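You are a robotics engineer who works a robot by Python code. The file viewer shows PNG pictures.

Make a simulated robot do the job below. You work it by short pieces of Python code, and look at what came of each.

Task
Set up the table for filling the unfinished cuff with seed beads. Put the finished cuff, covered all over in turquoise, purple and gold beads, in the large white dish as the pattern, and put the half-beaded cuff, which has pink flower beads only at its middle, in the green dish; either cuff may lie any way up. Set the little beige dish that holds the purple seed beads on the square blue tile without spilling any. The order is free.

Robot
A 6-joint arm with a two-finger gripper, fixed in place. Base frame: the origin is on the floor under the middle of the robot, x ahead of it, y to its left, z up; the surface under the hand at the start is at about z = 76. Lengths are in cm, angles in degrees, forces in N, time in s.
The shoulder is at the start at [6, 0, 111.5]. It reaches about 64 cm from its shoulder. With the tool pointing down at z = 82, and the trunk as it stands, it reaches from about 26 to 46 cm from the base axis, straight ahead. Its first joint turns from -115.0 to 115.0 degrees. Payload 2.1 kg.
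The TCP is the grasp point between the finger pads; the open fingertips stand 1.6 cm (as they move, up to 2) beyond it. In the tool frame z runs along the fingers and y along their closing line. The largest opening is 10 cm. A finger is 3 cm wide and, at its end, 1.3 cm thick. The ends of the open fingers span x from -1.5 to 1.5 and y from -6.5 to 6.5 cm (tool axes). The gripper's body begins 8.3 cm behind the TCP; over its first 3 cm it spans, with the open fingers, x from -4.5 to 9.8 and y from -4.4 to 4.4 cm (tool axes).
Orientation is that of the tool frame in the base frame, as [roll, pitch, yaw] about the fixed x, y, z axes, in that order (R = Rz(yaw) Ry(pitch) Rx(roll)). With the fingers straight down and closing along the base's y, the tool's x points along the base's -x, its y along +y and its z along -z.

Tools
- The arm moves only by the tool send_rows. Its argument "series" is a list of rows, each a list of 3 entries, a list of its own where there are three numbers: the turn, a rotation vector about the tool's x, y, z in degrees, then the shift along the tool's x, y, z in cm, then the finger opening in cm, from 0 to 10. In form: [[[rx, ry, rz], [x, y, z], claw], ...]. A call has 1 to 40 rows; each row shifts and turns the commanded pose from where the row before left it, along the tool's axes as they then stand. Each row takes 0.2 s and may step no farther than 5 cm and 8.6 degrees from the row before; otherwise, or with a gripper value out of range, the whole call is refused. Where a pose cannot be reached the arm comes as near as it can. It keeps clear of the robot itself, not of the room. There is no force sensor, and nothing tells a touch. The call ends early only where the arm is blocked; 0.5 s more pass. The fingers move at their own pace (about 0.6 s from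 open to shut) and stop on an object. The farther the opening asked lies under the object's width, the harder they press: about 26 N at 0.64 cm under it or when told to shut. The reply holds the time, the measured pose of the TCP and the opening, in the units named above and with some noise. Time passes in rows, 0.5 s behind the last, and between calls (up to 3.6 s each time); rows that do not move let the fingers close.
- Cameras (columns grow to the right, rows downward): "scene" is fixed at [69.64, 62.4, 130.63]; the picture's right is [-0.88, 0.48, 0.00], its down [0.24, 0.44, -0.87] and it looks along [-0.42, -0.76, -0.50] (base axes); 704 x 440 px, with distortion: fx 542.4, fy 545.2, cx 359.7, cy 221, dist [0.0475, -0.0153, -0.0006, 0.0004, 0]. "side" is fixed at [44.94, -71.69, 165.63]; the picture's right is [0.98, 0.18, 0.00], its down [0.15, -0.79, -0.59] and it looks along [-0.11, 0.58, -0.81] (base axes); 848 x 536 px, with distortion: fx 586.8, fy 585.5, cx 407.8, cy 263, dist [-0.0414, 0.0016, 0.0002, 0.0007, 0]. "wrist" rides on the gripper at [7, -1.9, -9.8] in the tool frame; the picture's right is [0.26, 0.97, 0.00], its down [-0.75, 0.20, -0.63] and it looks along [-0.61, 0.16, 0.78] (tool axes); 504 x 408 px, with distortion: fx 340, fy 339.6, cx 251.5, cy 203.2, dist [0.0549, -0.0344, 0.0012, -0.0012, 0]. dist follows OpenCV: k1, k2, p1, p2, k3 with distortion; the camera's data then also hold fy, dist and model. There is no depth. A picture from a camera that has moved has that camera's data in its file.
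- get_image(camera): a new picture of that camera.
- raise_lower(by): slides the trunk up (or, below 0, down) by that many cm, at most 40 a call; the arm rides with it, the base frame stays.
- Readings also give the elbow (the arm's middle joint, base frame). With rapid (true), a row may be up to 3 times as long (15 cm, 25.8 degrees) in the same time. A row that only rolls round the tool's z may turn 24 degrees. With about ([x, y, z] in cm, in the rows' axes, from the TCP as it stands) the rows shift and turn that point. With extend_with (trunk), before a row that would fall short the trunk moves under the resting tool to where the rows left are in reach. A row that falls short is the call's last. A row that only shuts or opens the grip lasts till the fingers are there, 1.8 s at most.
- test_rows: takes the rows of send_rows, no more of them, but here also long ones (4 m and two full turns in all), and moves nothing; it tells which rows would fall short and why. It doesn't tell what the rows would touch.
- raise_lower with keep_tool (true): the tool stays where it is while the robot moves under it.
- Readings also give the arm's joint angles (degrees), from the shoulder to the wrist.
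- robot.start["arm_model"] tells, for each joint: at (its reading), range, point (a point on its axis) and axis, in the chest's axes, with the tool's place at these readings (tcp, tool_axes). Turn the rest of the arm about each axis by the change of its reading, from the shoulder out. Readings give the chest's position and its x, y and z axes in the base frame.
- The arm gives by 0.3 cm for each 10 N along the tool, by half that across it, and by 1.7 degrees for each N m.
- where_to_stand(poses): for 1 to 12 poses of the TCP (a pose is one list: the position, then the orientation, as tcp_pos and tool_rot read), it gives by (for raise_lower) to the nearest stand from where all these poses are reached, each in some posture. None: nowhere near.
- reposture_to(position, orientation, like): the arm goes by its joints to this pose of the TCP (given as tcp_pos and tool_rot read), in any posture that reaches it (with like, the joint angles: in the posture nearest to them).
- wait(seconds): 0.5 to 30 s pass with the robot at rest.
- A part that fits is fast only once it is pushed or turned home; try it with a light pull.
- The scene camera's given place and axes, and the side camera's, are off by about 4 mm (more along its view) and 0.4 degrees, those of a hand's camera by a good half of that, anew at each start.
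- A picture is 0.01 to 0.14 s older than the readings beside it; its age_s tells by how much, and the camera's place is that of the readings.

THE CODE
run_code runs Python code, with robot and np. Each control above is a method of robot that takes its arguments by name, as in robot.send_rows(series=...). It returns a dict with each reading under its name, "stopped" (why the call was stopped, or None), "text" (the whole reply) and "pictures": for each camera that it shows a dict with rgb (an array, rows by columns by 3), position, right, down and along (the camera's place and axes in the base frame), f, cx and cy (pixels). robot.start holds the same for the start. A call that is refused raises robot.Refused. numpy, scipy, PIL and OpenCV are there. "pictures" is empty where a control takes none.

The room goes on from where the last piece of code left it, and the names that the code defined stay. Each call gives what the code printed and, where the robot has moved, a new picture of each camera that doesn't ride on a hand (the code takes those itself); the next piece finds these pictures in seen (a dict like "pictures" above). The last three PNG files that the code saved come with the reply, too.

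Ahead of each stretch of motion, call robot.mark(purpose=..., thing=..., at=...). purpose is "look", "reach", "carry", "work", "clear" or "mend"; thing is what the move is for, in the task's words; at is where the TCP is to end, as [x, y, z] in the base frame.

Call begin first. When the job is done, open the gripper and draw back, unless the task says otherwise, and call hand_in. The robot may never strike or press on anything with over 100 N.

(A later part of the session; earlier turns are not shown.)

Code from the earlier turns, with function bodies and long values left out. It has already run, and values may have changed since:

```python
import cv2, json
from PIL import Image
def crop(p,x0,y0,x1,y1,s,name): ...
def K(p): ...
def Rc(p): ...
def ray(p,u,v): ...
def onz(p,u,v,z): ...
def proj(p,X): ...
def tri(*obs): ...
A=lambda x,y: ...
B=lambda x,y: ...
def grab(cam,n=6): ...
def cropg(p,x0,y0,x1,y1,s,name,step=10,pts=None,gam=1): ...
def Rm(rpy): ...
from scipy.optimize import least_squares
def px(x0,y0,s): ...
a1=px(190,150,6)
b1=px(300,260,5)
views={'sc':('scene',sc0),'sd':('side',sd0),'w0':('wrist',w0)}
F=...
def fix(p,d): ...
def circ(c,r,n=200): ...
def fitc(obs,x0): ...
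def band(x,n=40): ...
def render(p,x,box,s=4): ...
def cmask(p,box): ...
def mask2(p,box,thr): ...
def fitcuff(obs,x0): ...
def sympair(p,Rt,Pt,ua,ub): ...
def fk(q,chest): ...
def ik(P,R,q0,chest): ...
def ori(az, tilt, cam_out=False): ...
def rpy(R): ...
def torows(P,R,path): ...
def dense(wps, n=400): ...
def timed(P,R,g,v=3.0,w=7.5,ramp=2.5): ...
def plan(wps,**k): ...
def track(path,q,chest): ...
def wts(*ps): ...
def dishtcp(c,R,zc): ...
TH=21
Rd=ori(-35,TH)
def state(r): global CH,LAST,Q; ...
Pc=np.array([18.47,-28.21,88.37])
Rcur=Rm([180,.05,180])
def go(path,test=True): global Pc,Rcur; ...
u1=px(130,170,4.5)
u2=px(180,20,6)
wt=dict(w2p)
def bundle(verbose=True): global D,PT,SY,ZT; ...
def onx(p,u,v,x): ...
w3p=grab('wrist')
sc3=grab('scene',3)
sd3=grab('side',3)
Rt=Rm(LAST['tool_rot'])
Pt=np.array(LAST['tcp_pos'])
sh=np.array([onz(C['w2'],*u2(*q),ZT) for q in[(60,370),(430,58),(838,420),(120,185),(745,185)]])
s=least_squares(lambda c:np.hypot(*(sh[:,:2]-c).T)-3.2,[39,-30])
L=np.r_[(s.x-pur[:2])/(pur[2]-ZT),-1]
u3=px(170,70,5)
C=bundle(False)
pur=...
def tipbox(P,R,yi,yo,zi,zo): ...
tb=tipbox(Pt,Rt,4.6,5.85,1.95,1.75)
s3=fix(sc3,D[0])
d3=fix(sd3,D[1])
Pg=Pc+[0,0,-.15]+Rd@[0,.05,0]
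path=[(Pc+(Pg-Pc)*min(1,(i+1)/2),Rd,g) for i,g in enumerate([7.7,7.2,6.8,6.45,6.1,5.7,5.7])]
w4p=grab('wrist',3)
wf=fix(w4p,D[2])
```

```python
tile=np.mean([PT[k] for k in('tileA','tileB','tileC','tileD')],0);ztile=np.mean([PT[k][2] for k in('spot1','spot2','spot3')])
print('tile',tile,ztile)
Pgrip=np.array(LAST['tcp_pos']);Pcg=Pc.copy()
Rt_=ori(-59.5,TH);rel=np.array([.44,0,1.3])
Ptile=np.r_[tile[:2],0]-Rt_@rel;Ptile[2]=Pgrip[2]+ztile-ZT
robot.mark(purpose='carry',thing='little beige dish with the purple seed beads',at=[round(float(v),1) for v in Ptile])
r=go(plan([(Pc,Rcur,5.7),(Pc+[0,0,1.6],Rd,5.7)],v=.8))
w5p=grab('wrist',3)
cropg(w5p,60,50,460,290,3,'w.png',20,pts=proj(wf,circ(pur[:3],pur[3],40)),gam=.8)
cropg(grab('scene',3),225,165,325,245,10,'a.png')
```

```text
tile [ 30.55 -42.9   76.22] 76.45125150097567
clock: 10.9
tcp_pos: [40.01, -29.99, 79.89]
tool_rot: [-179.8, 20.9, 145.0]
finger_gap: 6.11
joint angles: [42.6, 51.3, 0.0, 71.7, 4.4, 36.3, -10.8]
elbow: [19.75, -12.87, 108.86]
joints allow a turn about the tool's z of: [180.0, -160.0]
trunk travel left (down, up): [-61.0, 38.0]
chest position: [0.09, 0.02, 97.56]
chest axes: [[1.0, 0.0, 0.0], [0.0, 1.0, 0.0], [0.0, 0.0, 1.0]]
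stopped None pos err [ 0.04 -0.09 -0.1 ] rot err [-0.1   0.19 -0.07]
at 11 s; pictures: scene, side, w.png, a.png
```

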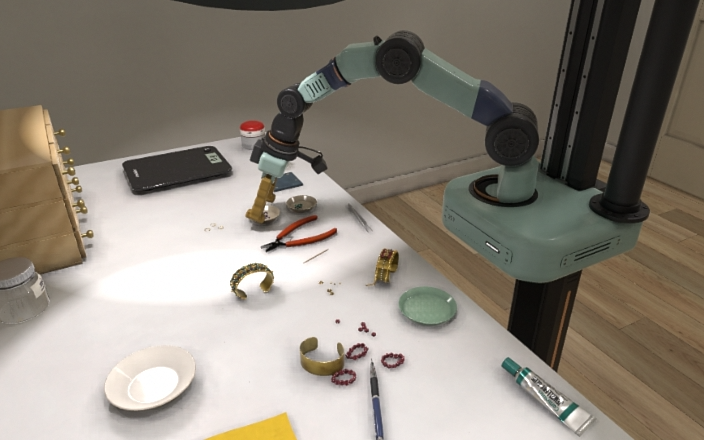

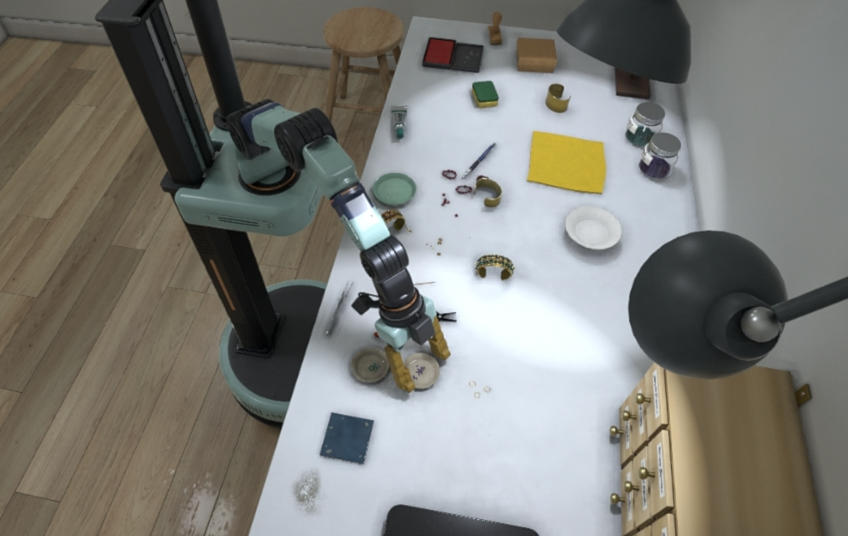

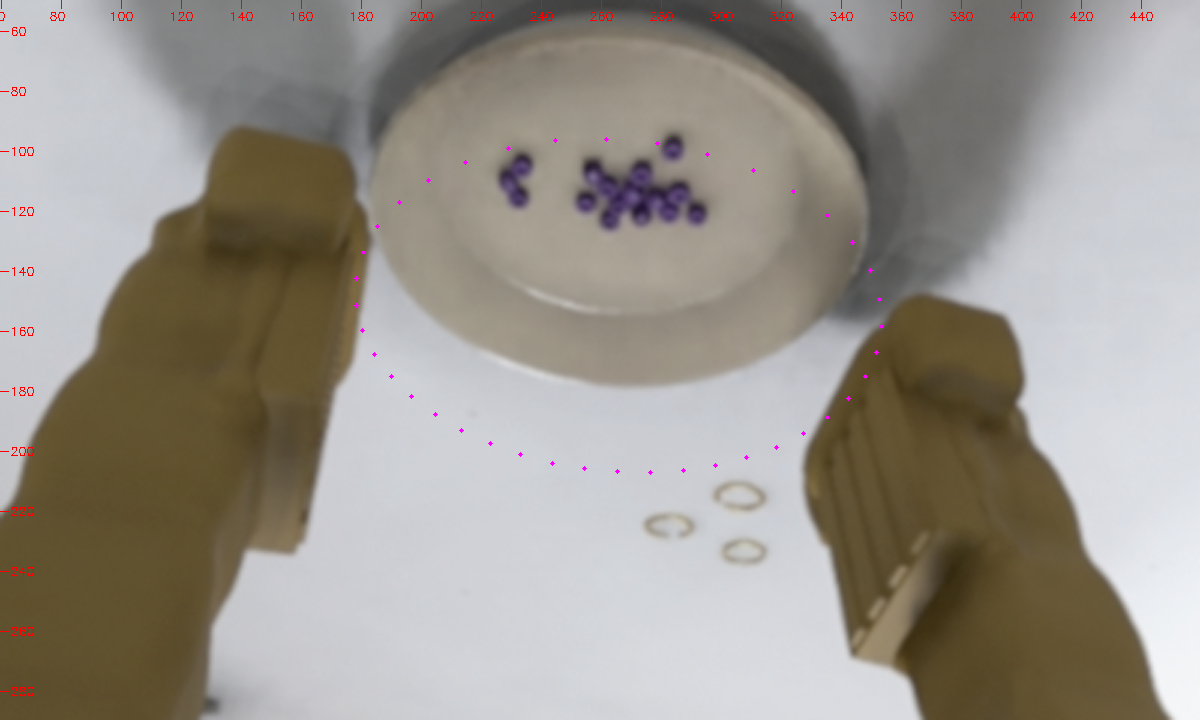

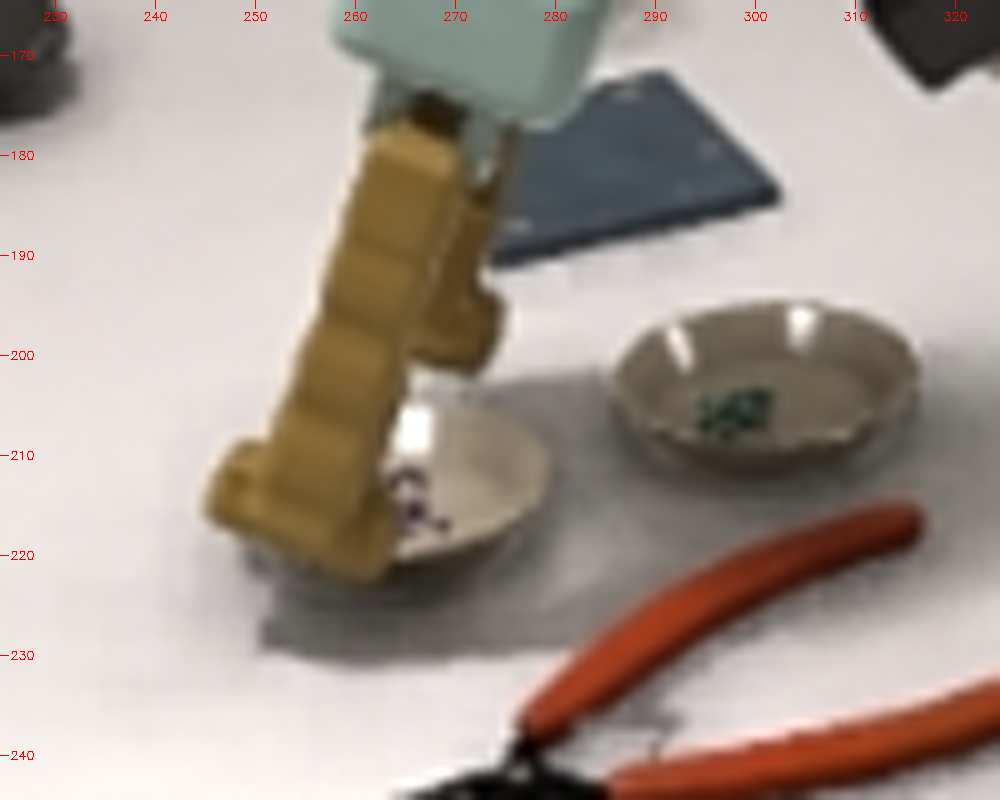

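```python
w5p=grab('wrist');sc5=grab('scene');sd5=grab('side')
cropg(w5p,160,40,380,250,5,'w.png',10)
cropg(sc5,235,185,295,245,15,'a.png',pts=proj(fix(sc5,D[0]),circ(pur[:3],pur[3],40)))
cropg(sd5,380,330,460,410,11,'b.png',pts=proj(fix(sd5,D[1]),circ(pur[:3],pur[3],40)))
print(np.abs(w5p['rgb'].astype(int)-w4p['rgb'])[200:330,60:170].mean())
```

```text
10.818181818181818
at 11 s; pictures: w.png, a.png, b.png
```

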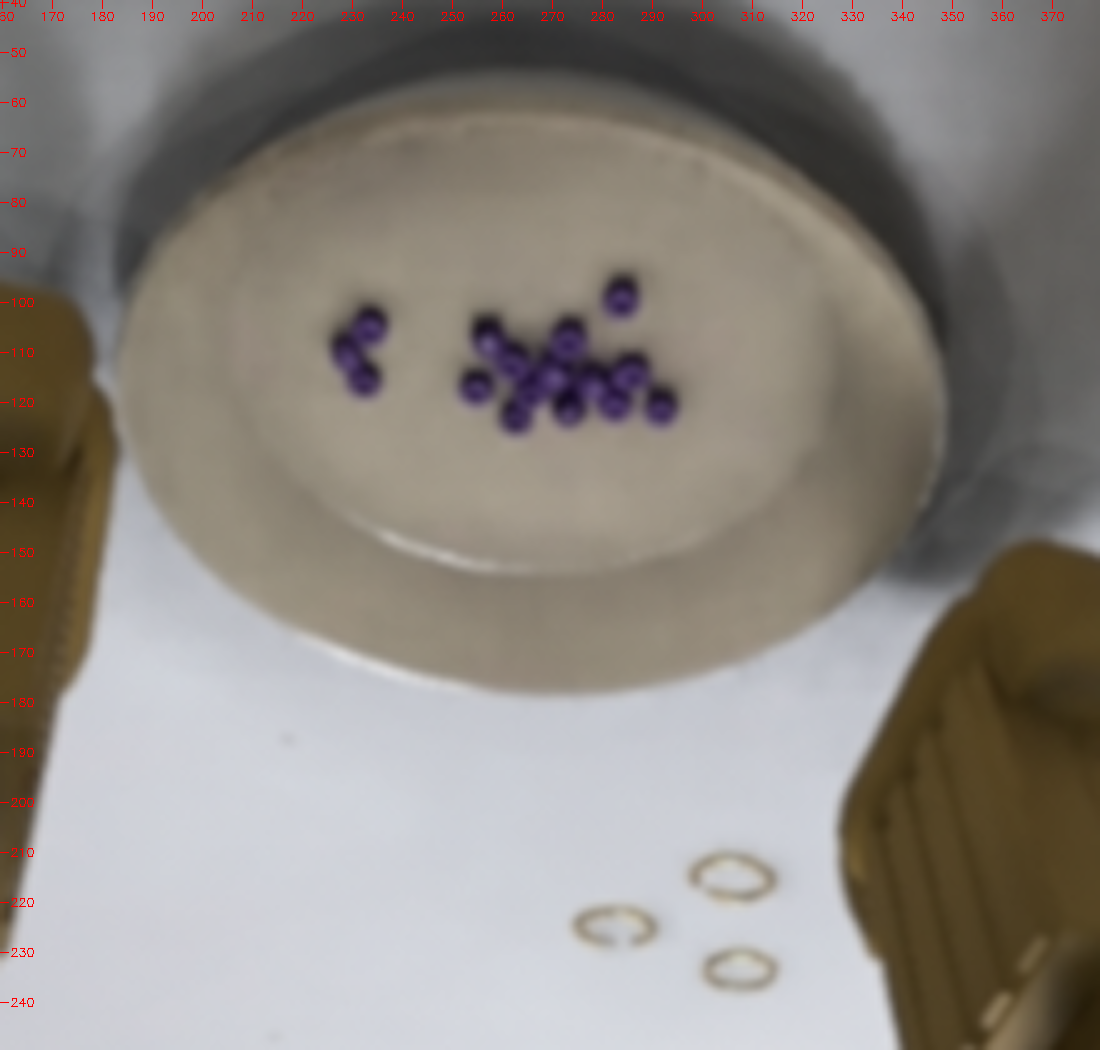

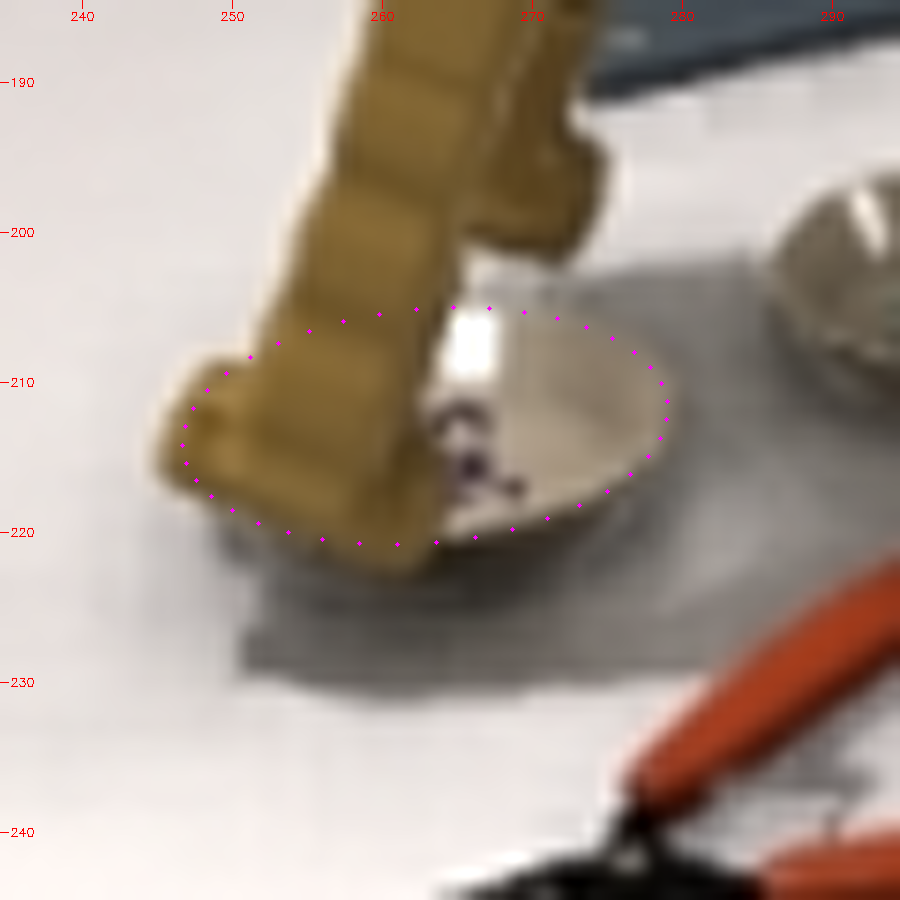

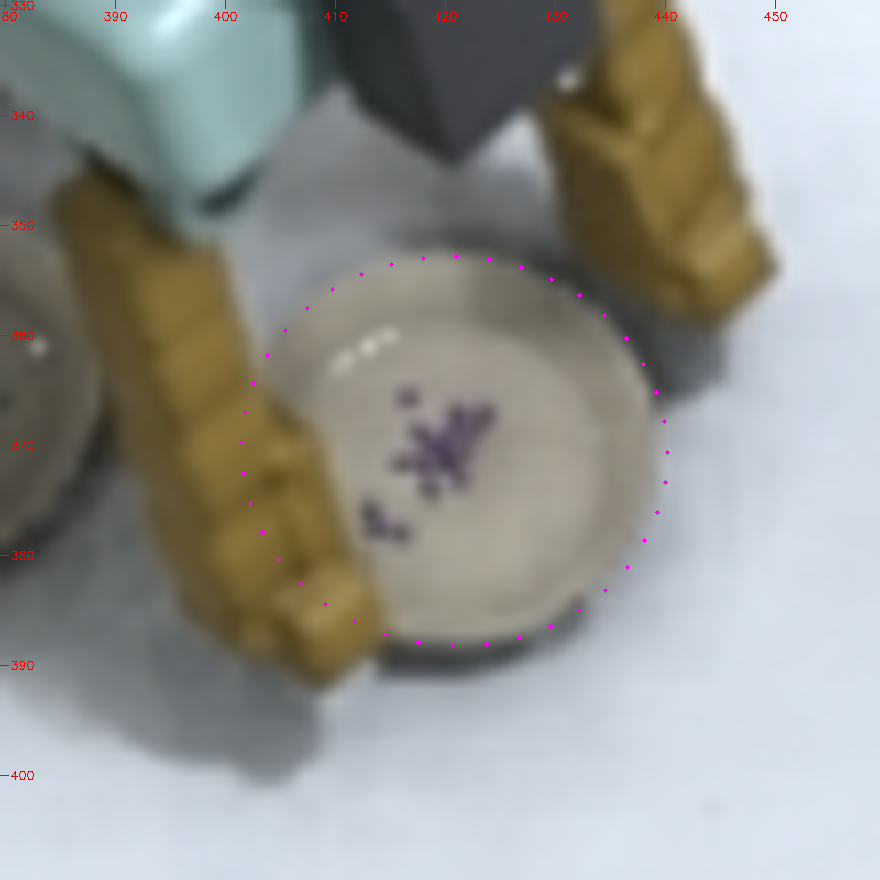

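```python
views['w5']=('wrist',w5p)
u5=px(160,40,5)
for n,a in[('ring1',(739,970)),('ring2',(615,926)),('ring3',(732,877)),('speck',(288,739))]: F[n][1]['w5']=u5(*a)
C=bundle(False);wc=fix(wt,D[2])
def rimfit(p,pts,z,r=None):
    X=np.array([onz(p,*q,z) for q in pts])
    s=least_squares(lambda c:np.hypot(*(X[:,:2]-c[:2]).T)-(r or c[2]),[*X[:,:2].mean(0),3]);return s.x,s.fun
print('now',*rimfit(C['w5'],[u5(*q) for q in[(117,380),(948,410),(510,112),(550,696),(290,632),(850,612)]],pur[2]))
print('before',*rimfit(C['w3'],[u3(*q) for q in[(46,380),(921,430),(460,146),(520,689),(200,612),(800,612)]],pur[2]))
def enh(im,s):
    g=im.astype(float).mean(-1);g=np.clip((g-35)/(95-35),0,1)*255
    return cv2.cvtColor(cv2.resize(g.astype(np.uint8),None,fx=s,fy=s,interpolation=cv2.INTER_CUBIC),cv2.COLOR_GRAY2RGB)
out=[]
for p in(w4p,w5p):
    im=enh(p['rgb'][135:280,315:410],7)
    for z in(-2,-1,0,1,1.5,2):
        for x in(-1,0,1):
            u,v=proj(wc,[x,3.1+.05*z,z])[0];cv2.circle(im,(int((u-315+.5)*7),int((v-135+.5)*7)),3,(255,0,0) if z!=1.5 else (0,255,0),-1)
    out.append(im)
Image.fromarray(np.hstack(out)).save('a.png')
out=[]
for p in(w4p,w5p):
    im=enh(p['rgb'][85:240,115:205],7)
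    for z in(-2,-1,0,1,1.5,2):
        for x in(-1,1):
            u,v=proj(wc,[x,-3.1-.05*z,z])[0];cv2.circle(im,(int((u-115+.5)*7),int((v-85+.5)*7)),3,(255,0,0) if z!=1.5 else (0,255,0),-1)
    out.append(im)
Image.fromarray(np.hstack(out)).save('b.png')
```

```text
D [[ 0.14 -0.36  0.26  0.64 -0.44  0.02]
 [ 0.23  0.12 -0.17  0.33 -0.28 -0.06]
 [-0.31 -0.08  0.39 -0.18  0.12  0.01]] 
sig [0.03 0.12 0.1  0.12 0.12 0.08] 
ZT 75.93 +- 0.14 cost 31.565652736746994 pt sigma [0.12 0.06 0.14] SY [[ 1.    4.3  -2.15]
 [ 1.02  3.77 -2.06]] 
e [[-0.01 -0.01  0.    0.    0.02 -0.03]
 [ 0.   -0.01  0.01 -0.02 -0.   -0.  ]
 [ 0.04  0.03 -0.02  0.03 -0.04  0.01]
 [-0.    0.05  0.03  0.01 -0.    0.01]
 [-0.02 -0.08 -0.   -0.06  0.02  0.  ]]
{}
now [ 40.11 -29.99   3.21] [ 0.02  0.   -0.03 -0.05  0.02  0.03]
before [ 40.13 -30.01   3.19] [-0.01  0.06 -0.03 -0.01  0.03 -0.04]
at 11 s; pictures: a.png, b.png
```

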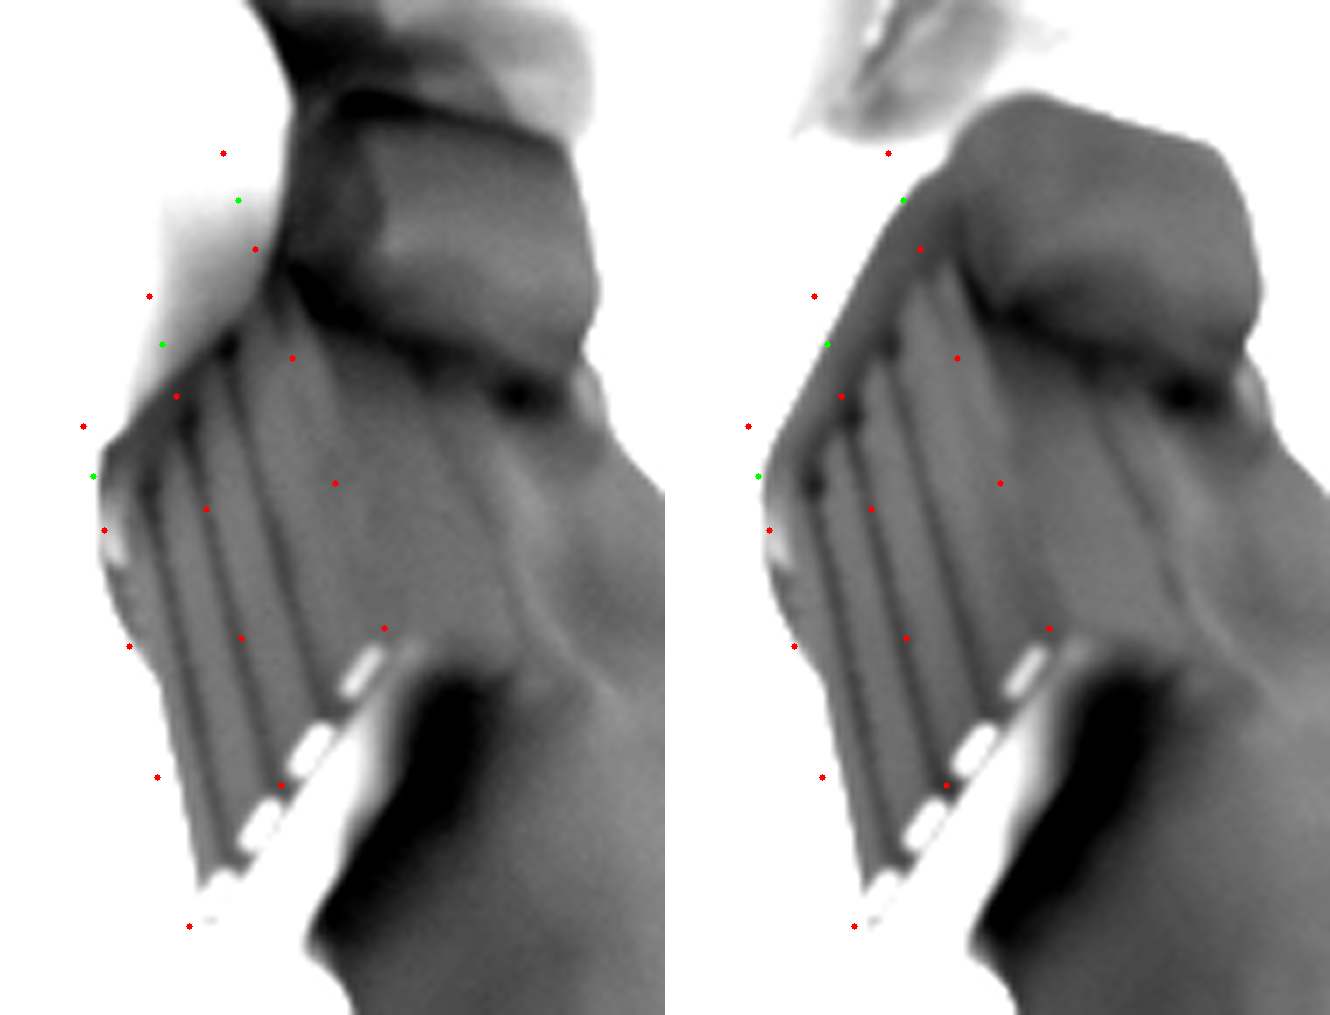

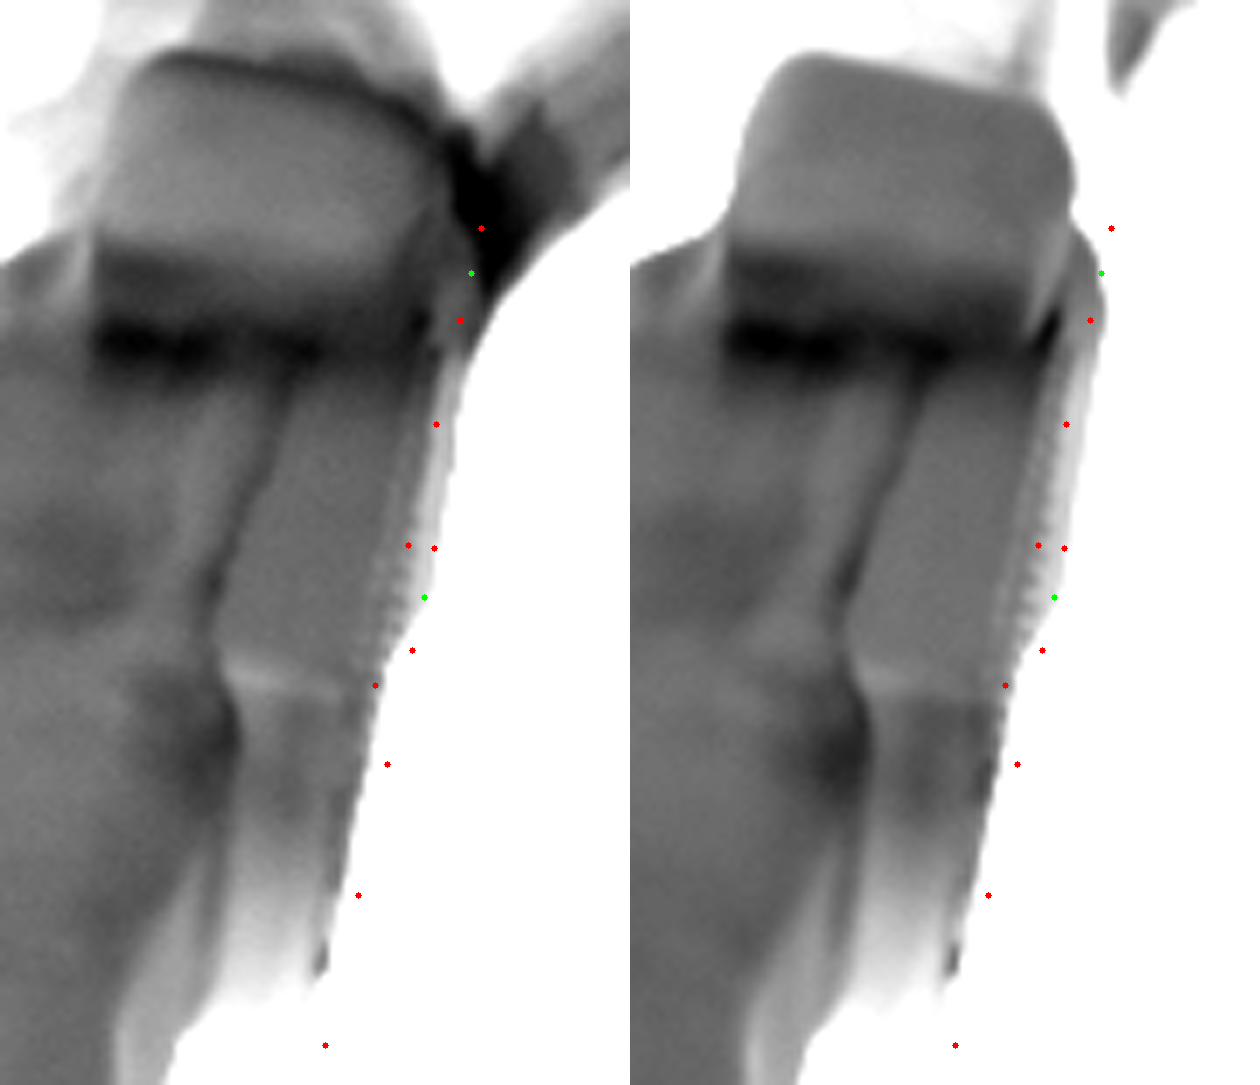

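```python
Rd2=ori(-38,12)
dc=np.array([40.09,-29.97])
rad=np.array([np.cos(np.radians(-38)),np.sin(np.radians(-38)),0])
zt=77.88
# rim contact at tool x = 0.45
dz=zt+.15-77.05;dr=(dz*np.sin(np.radians(12))-.45)/np.cos(np.radians(12))
Pd2=np.r_[dc,zt]-dr*rad
off=np.array([0,-.06,-.14])
print(Pd2,'rim in tool',Rd2.T@(np.r_[dc,77.05]-Pd2))
robot.mark(purpose='mend',thing='little beige dish with the purple seed beads',at=[round(float(v),1) for v in Pd2])
top=np.r_[(Pd2-off)[:2],Pc[2]]
p1=plan([(Pc,Rcur,7.6),(top,Rd2,7.6)],v=1,w=4,ramp=2)
p2=plan([(top,Rd2,7.6),(Pd2-off,Rd2,7.6)],v=.7,ramp=2)
print(track(p1+p2,Q,CH)[:,[0,1,2,3,-2,-1]])
r=go(p1+p2)
w6p=grab('wrist');wf=fix(w6p,D[2])
cropg(wf,60,50,460,290,3,'w.png',20,pts=proj(wf,circ([*dc,77.05],3.2,40)),gam=.8)
sc6=grab('scene',4);cropg(sc6,235,185,295,245,15,'a.png')
```

```text
[ 40.29 -30.12  77.88] rim in tool [0.42 0.   0.76]
[[ 40.   -29.92  79.99   7.6    0.    37.8 ]
 [ 40.08 -29.96  79.99   7.6    0.    38.7 ]
 [ 40.18 -30.01  79.99   7.6    0.    39.93]
 [ 40.26 -30.05  79.99   7.6    0.    40.86]
 [ 40.29 -30.06  79.99   7.6    0.    41.17]
 [ 40.29 -30.06  79.83   7.6    0.    41.15]
 [ 40.29 -30.06  79.33   7.6    0.    41.11]
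 [ 40.29 -30.06  78.68   7.6    0.    41.06]
 [ 40.29 -30.06  78.18   7.6    0.    41.03]
 [ 40.29 -30.06  78.02   7.6    0.    41.03]]
clock: 13.3
tcp_pos: [40.27, -30.17, 78.02]
tool_rot: [-179.8, 12.0, 142.2]
finger_gap: 7.58
joint angles: [41.6, 65.6, 0.0, 45.1, 0.9, 57.3, -4.2]
elbow: [21.68, -14.18, 104.11]
joints allow a turn about the tool's z of: [170.0, -160.0]
trunk travel left (down, up): [-61.0, 38.0]
chest position: [0.08, 0.03, 97.56]
chest axes: [[1.0, 0.0, 0.0001], [0.0, 1.0, -0.0001], [-0.0001, 0.0001, 1.0]]
stopped None pos err [-0.02 -0.11  0.  ] rot err [-0.15  0.12  0.16]
at 13 s; pictures: scene, side, w.png, a.png
```

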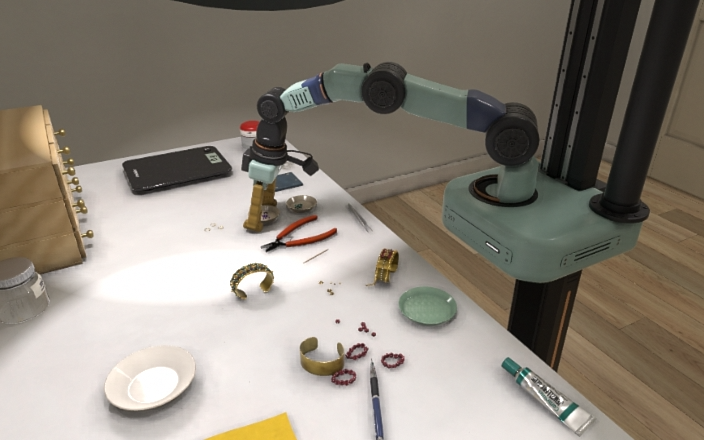

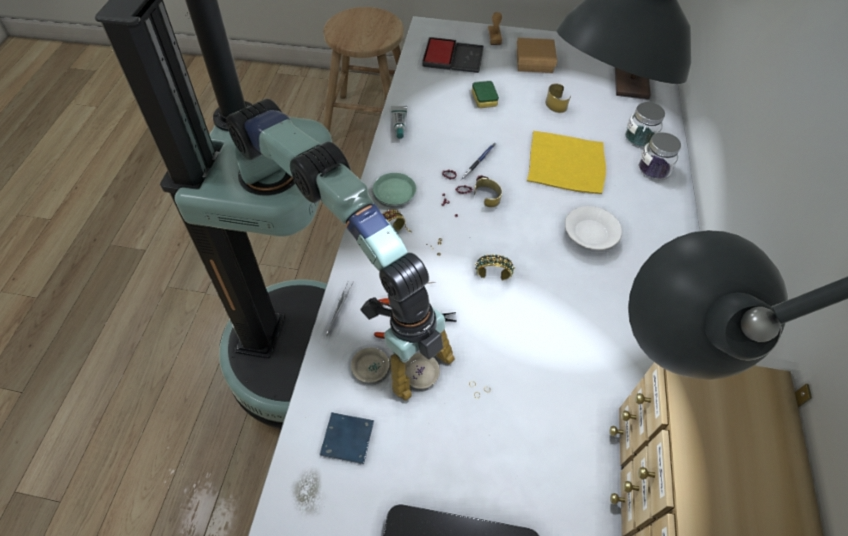

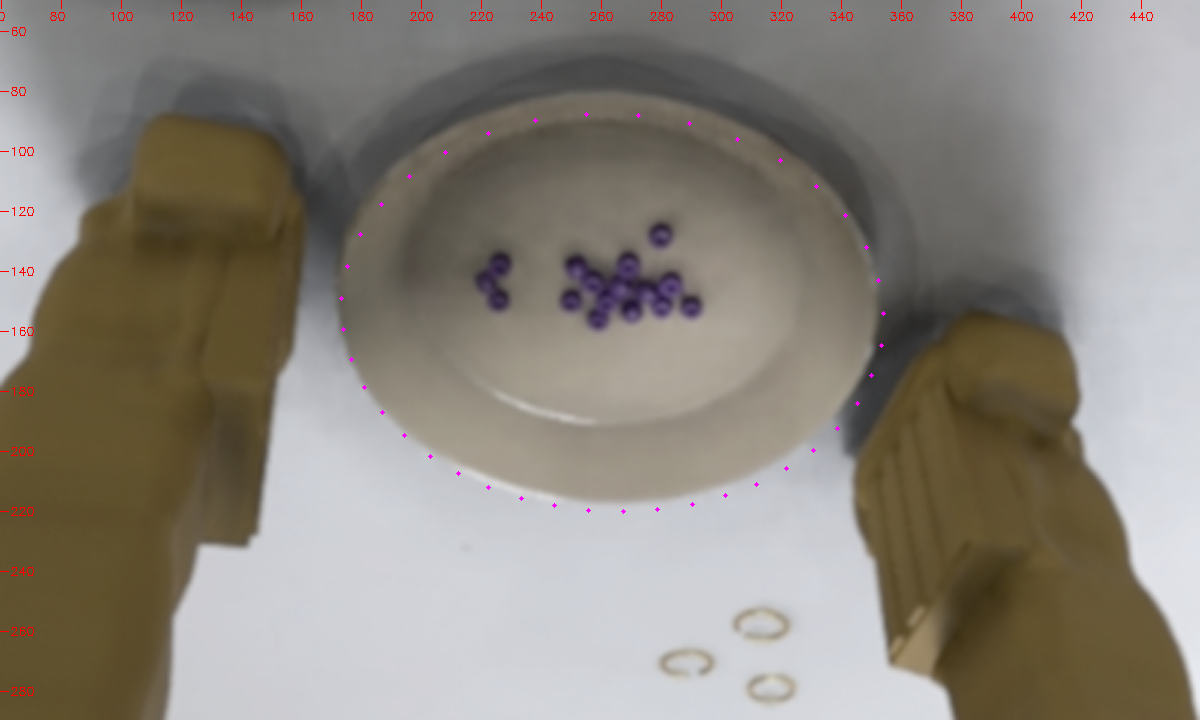

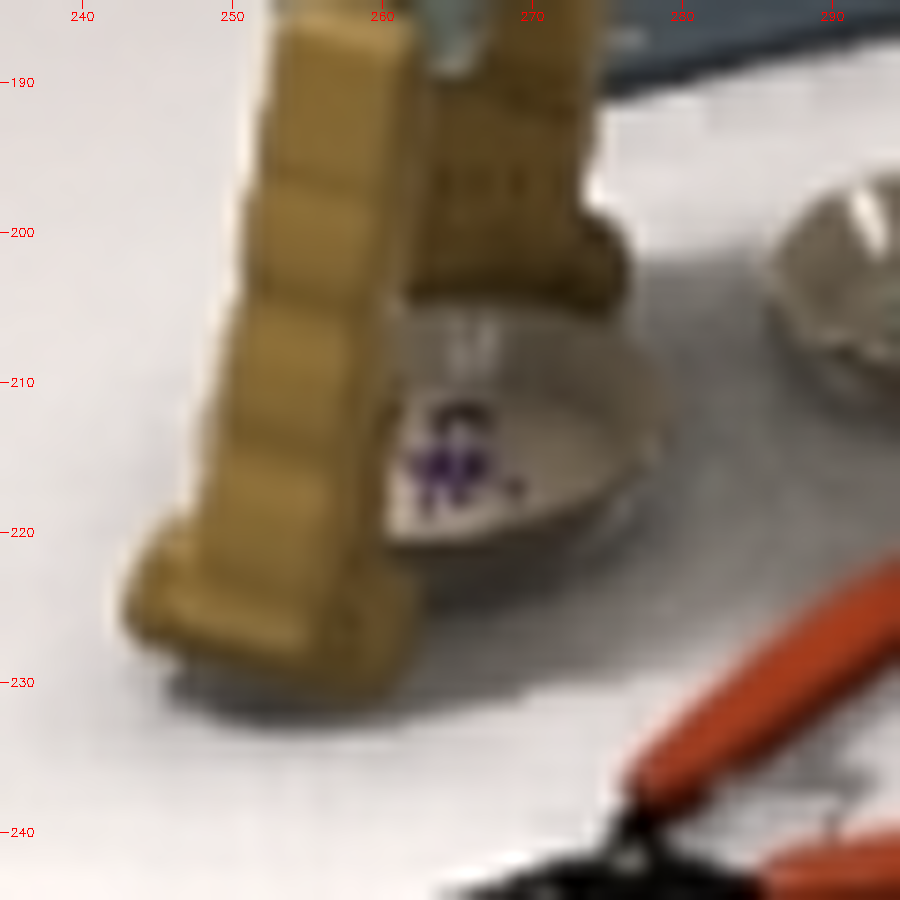

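```python
views['w6']=('wrist',w6p)
u6=px(60,50,3)
for n,a in[('ring1',(771,688)),('ring2',(687,663)),('ring3',(762,624)),('speck',(465,548))]: F[n][1]['w6']=u6(*a)
F['pb_a']=(None,{'w5':u5(621,297),'w6':u6(660,235)});F['pb_b']=(None,{'w5':u5(661,406),'w6':u6(691,307)})
C=bundle(False);print(PT['pb_a'],PT['pb_b'],PT['pbead'],PT['pbead2'])
pur2=fitc({'w5':[u5(*q) for q in[(117,380),(948,410),(510,112),(550,696),(290,632),(850,612)]],
 'w6':[u6(*q) for q in[(338,285),(880,300),(600,91),(610,502),(430,455),(790,455),(420,150),(800,160)]],
 'sc':[a1(*q) for q in[(343,385),(543,378),(445,333),(440,429)]],
 'sd':[b1(*q) for q in[(508,555),(701,560),(607,464),(603,645)]]},[40,-30,77,3])
Rt=Rm(LAST['tool_rot']);Pt=np.array(LAST['tcp_pos'])
for z in(76.85,76.95,77.05):
    c=rimfit(C['w6'],[u6(*q) for q in[(338,285),(880,300),(600,91),(610,502),(430,455),(790,455),(420,150),(800,160)]],z)[0]
    print(z,c,Rt.T@(np.r_[c[:2],z]-Pt))
```

```text
D [[ 0.15 -0.34  0.26  0.63 -0.44  0.04]
 [ 0.23  0.12 -0.17  0.32 -0.27 -0.06]
 [-0.31 -0.07  0.38 -0.2   0.11  0.  ]] 
sig [0.03 0.12 0.1  0.12 0.12 0.08] 
ZT 75.92 +- 0.14 cost 32.11455692825643 pt sigma [0.12 0.06 0.14] SY [[ 1.    4.3  -2.16]
 [ 1.02  3.77 -2.07]] 
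e [[-0.01 -0.01  0.01  0.    0.02 -0.03]
 [ 0.   -0.01  0.01 -0.02 -0.    0.  ]
 [ 0.04  0.03 -0.02  0.02 -0.04  0.02]
 [-0.    0.04  0.03  0.   -0.    0.01]
 [-0.03 -0.09 -0.   -0.07  0.02  0.01]
 [ 0.01  0.02 -0.    0.02 -0.   -0.01]]
{('known102', 'sc'): array([-0.5,  0.9])}
[ 39.03 -28.91  76.59] [ 40.28 -28.96  76.47] [ 39.43 -28.83  76.34] [ 40.55 -29.    76.34]
[ 39.98 -29.94  77.02   3.23] 0.17
76.85 [ 40.11 -30.04   3.28] [0.45 0.01 1.1 ]
76.95 [ 40.02 -30.     3.24] [ 0.52 -0.01  0.98]
77.05 [ 39.94 -29.96   3.21] [ 0.59 -0.03  0.87]
at 13 s; pictures: none, as the robot has not moved
```

```python
r=go([(Pc,Rcur,5.7),(Pc,Rcur,5.7)])
w7p=grab('wrist',4);wf=fix(w7p,D[2])
cropg(wf,60,50,460,290,3,'w.png',20,pts=proj(wf,circ(pur2[:3],3.2,40)),gam=.8)
```

```text
clock: 14.3
tcp_pos: [40.25, -30.14, 78.09]
tool_rot: [-179.9, 12.1, 142.2]
finger_gap: 6.03
joint angles: [41.7, 65.4, 0.0, 45.3, 1.0, 57.2, -4.4]
elbow: [21.68, -14.18, 104.11]
joints allow a turn about the tool's z of: [170.0, -160.0]
trunk travel left (down, up): [-61.0, 38.0]
chest position: [0.08, 0.01, 97.56]
chest axes: [[1.0, 0.0002, 0.0001], [-0.0002, 1.0, -0.0006], [-0.0001, 0.0006, 1.0]]
stopped None pos err [-0.04 -0.08  0.07] rot err [-0.14 -0.02  0.18]
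at 14 s; pictures: scene, side, w.png
```

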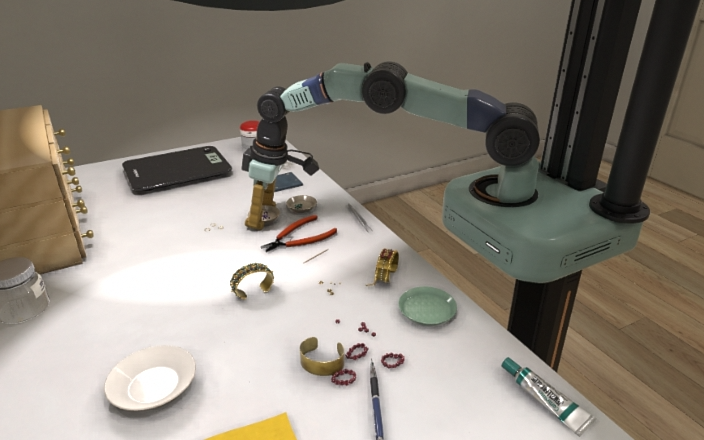

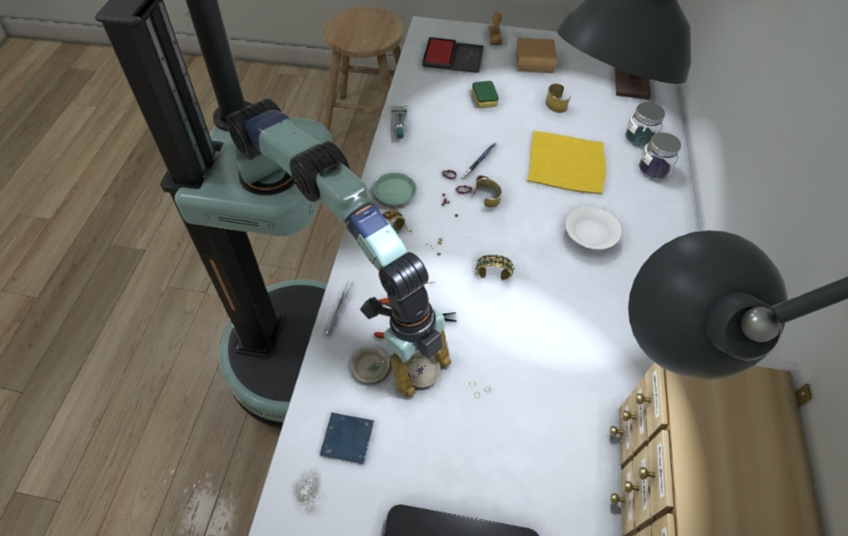

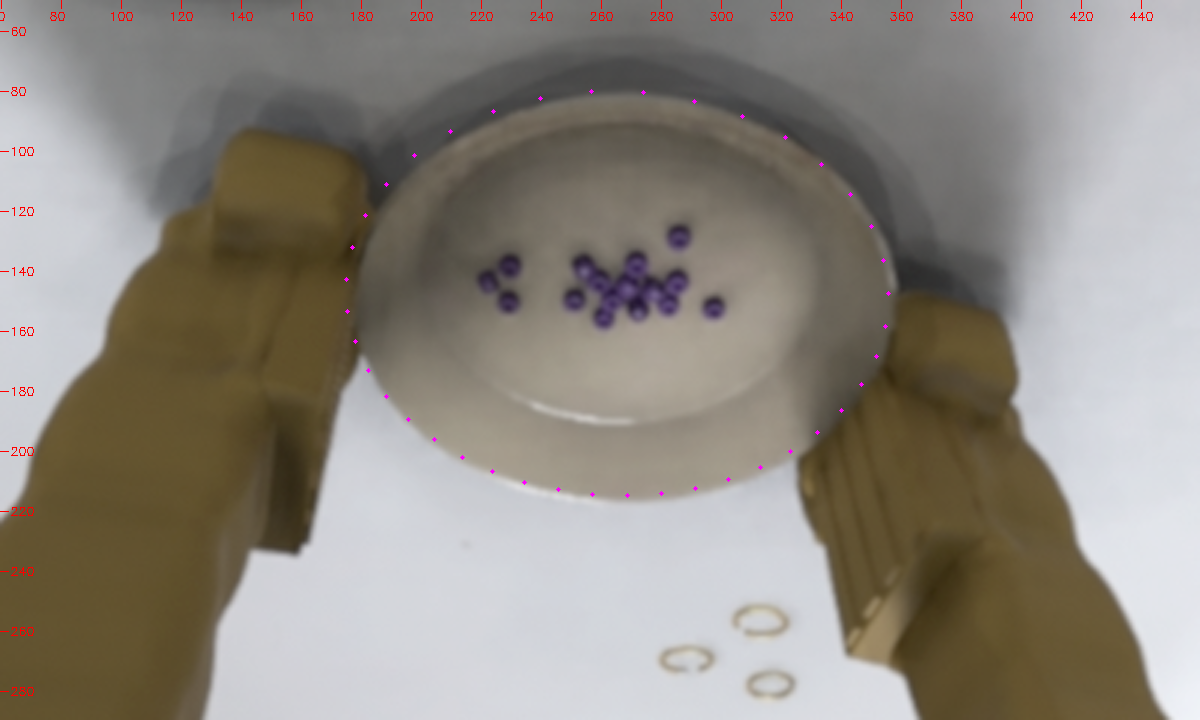

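```python
Pgrip=np.array(LAST['tcp_pos']);Rgrip=Rm(LAST['tool_rot'])
robot.mark(purpose='carry',thing='little beige dish with the purple seed beads',at=[30.6,-42.7,78.8])
r=go(plan([(Pc,Rcur,5.7),(Pc+[0,0,1.6],Rcur,5.7)],v=.6,ramp=3))
w8p=grab('wrist',4)
cropg(w8p,60,50,460,290,3,'w.png',20,pts=proj(wf,circ(pur2[:3],3.2,40)),gam=.8)
cropg(grab('scene',3),225,165,325,245,10,'a.png')
```

```text
clock: 15.8
tcp_pos: [40.39, -30.18, 79.56]
tool_rot: [-179.9, 12.0, 142.2]
finger_gap: 6.03
joint angles: [41.7, 63.7, 0.0, 44.6, 0.9, 59.7, -4.3]
elbow: [21.6, -13.79, 104.37]
joints allow a turn about the tool's z of: [170.0, -160.0]
trunk travel left (down, up): [-61.0, 38.0]
chest position: [-0.07, -0.02, 97.52]
chest axes: [[1.0, -0.0001, -0.0001], [0.0001, 1.0, 0.0], [0.0001, 0.0, 1.0]]
stopped None pos err [ 0.1  -0.12 -0.06] rot err [-0.08  0.06  0.18]
at 16 s; pictures: scene, side, w.png, a.png
```

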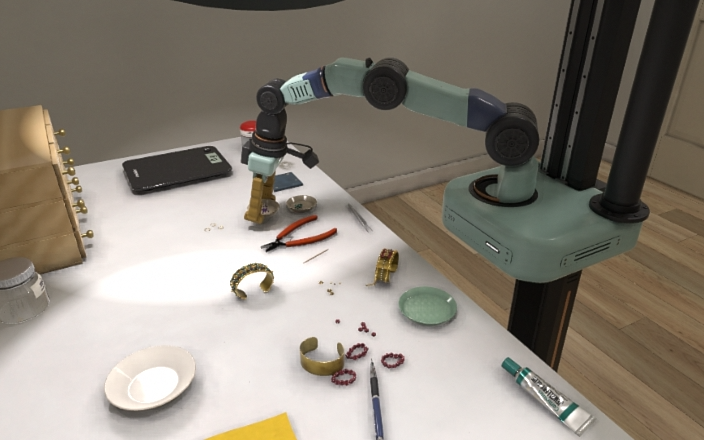

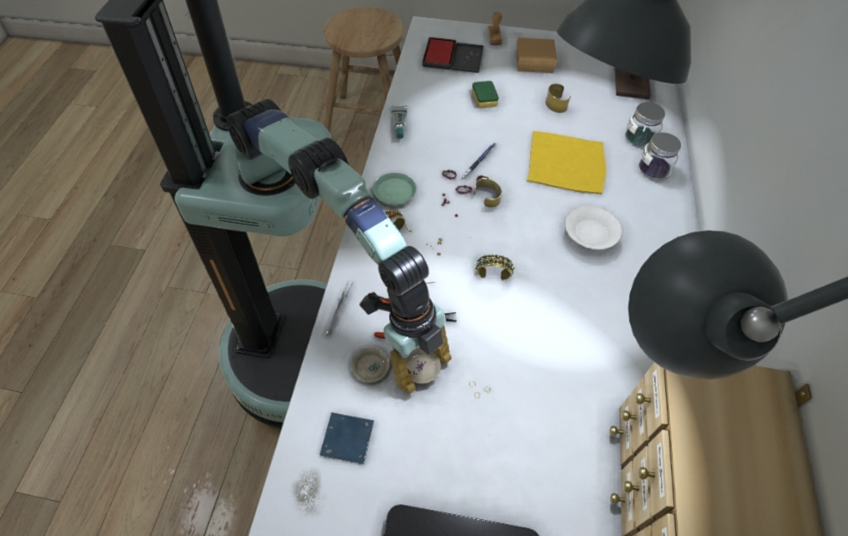

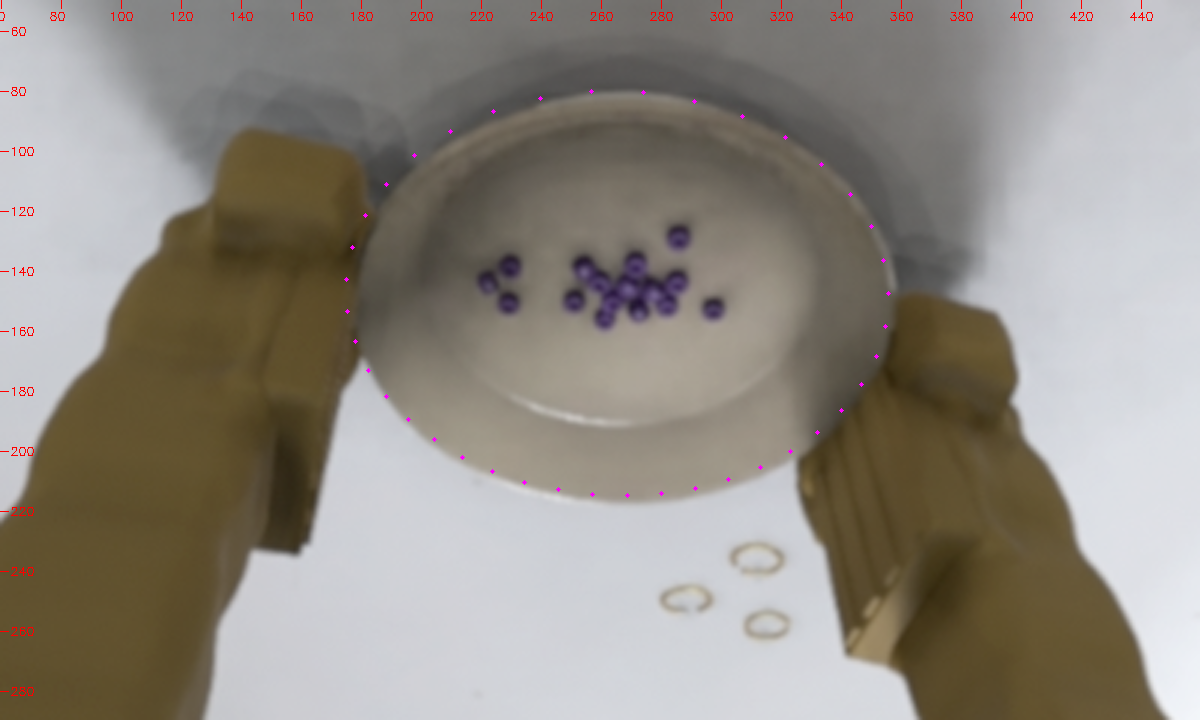

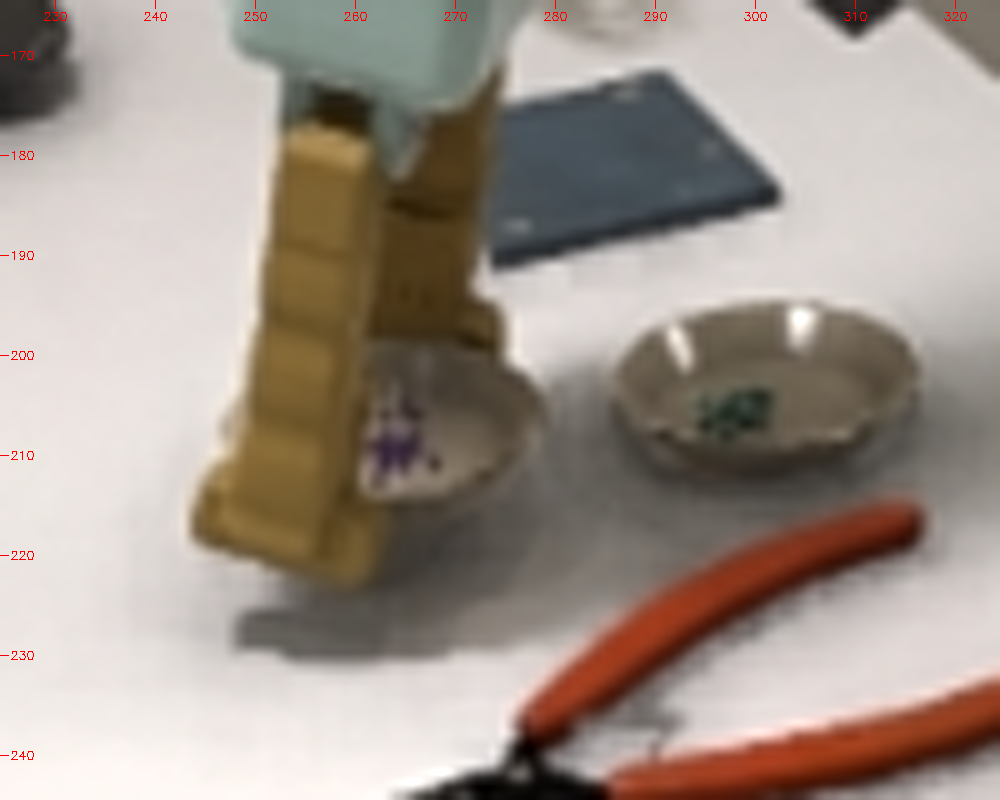

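```python
tile=np.mean([PT[k] for k in('tileA','tileB','tileC','tileD')],0);ztile=np.mean([PT[k][2] for k in('spot1','spot2','spot3')])
azt=-60.2;Rt_=ori(azt,19.3);rad=np.array([np.cos(np.radians(azt)),np.sin(np.radians(azt)),0])
rel=np.array([.55,.08,.93])
Ptile=np.r_[tile[:2],0]-.45*rad-Rt_@rel;Ptile[2]=78.68
off=np.array([.03,-.1,-.1]);Pe=Ptile-off
print(tile,ztile,Ptile)
robot.mark(purpose='carry',thing='little beige dish with the purple seed beads',at=[round(float(v),1) for v in Ptile])
mid=lambda f,z:np.r_[(Pc+(Pe-Pc)*f)[:2],z]
wps=[(Pc,Rcur,5.7),(mid(.12,80.3),ori(-40.5,12.3),5.7),(mid(.6,80.5),ori(-51,14.5),5.7),(mid(.96,80.0),ori(-59.4,18.8),5.7),(Pe+[0,0,.7],Rt_,5.7)]
p1=plan(wps,v=1.4,w=3,ramp=3.5)
p2=[(Pe+[0,0,h],Rt_,5.7) for h in(.5,.32,.16,.05,0)]
print(track(p1+p2,Q,CH)[:,[0,1,2,6,-2,-1]])
r=go(p1+p2)
w9p=grab('wrist',4);wf=fix(w9p,D[2])
cropg(wf,0,0,504,300,2.5,'w.png',20,pts=proj(wf,[np.r_[PT[k][:2],76.42] for k in('tileA','tileB','tileC','tileD')]),gam=.8)
cropg(grab('scene',3),240,140,330,215,12,'a.png')
cropg(grab('side',3),295,385,395,485,9,'b.png')
```

```text
[ 30.56 -42.89  76.24] 76.47675605968873 [ 30.37 -42.72  78.68]
[[ 40.19 -30.19  79.73  43.57   0.    41.23]
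 [ 39.88 -30.58  79.99  43.37   0.    41.25]
 [ 39.31 -31.3   80.26  42.86   0.    41.3 ]
 [ 38.52 -32.29  80.36  43.1    0.    41.28]
 [ 37.7  -33.33  80.41  42.91   0.    41.29]
 [ 36.88 -34.37  80.45  42.06   0.    41.36]
 [ 36.06 -35.41  80.47  40.67   0.    41.47]
 [ 35.23 -36.44  80.49  38.73   0.    41.62]
 [ 34.41 -37.48  80.5   36.25   0.    41.79]
 [ 33.59 -38.52  80.48  35.76   0.    41.82]
 [ 32.77 -39.56  80.41  34.81   0.    41.88]
 [ 31.95 -40.59  80.31  33.52   0.    41.95]
 [ 31.16 -41.58  80.15  32.92   0.    41.98]
 [ 30.68 -42.19  79.97  34.2    0.    41.91]
 [ 30.4  -42.55  79.64  33.77   0.    41.94]
 [ 30.34 -42.62  79.48  34.2    0.    41.91]
 [ 30.34 -42.62  79.28  34.42   0.    41.9 ]
 [ 30.34 -42.62  79.1   34.6    0.    41.89]
 [ 30.34 -42.62  78.94  34.75   0.    41.88]
 [ 30.34 -42.62  78.83  34.84   0.    41.88]
 [ 30.34 -42.62  78.78  34.88   0.    41.87]]
clock: 20.3
tcp_pos: [30.42, -42.64, 78.93]
tool_rot: [-179.7, 19.3, 120.2]
finger_gap: 6.03
joint angles: [60.1, 70.4, 0.0, 34.8, -0.2, 55.5, -0.2]
elbow: [16.93, -18.69, 102.04]
joints allow a turn about the tool's z of: [170.0, -170.0]
trunk travel left (down, up): [-61.0, 38.0]
chest position: [-0.11, -0.01, 97.52]
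chest axes: [[1.0, 0.0, 0.0003], [0.0, 1.0, -0.0001], [-0.0003, 0.0001, 1.0]]
stopped None pos err [ 0.08 -0.02  0.15] rot err [-0.14  0.25  0.3 ]
at 20 s; pictures: scene, side, w.png, a.png, b.png
```

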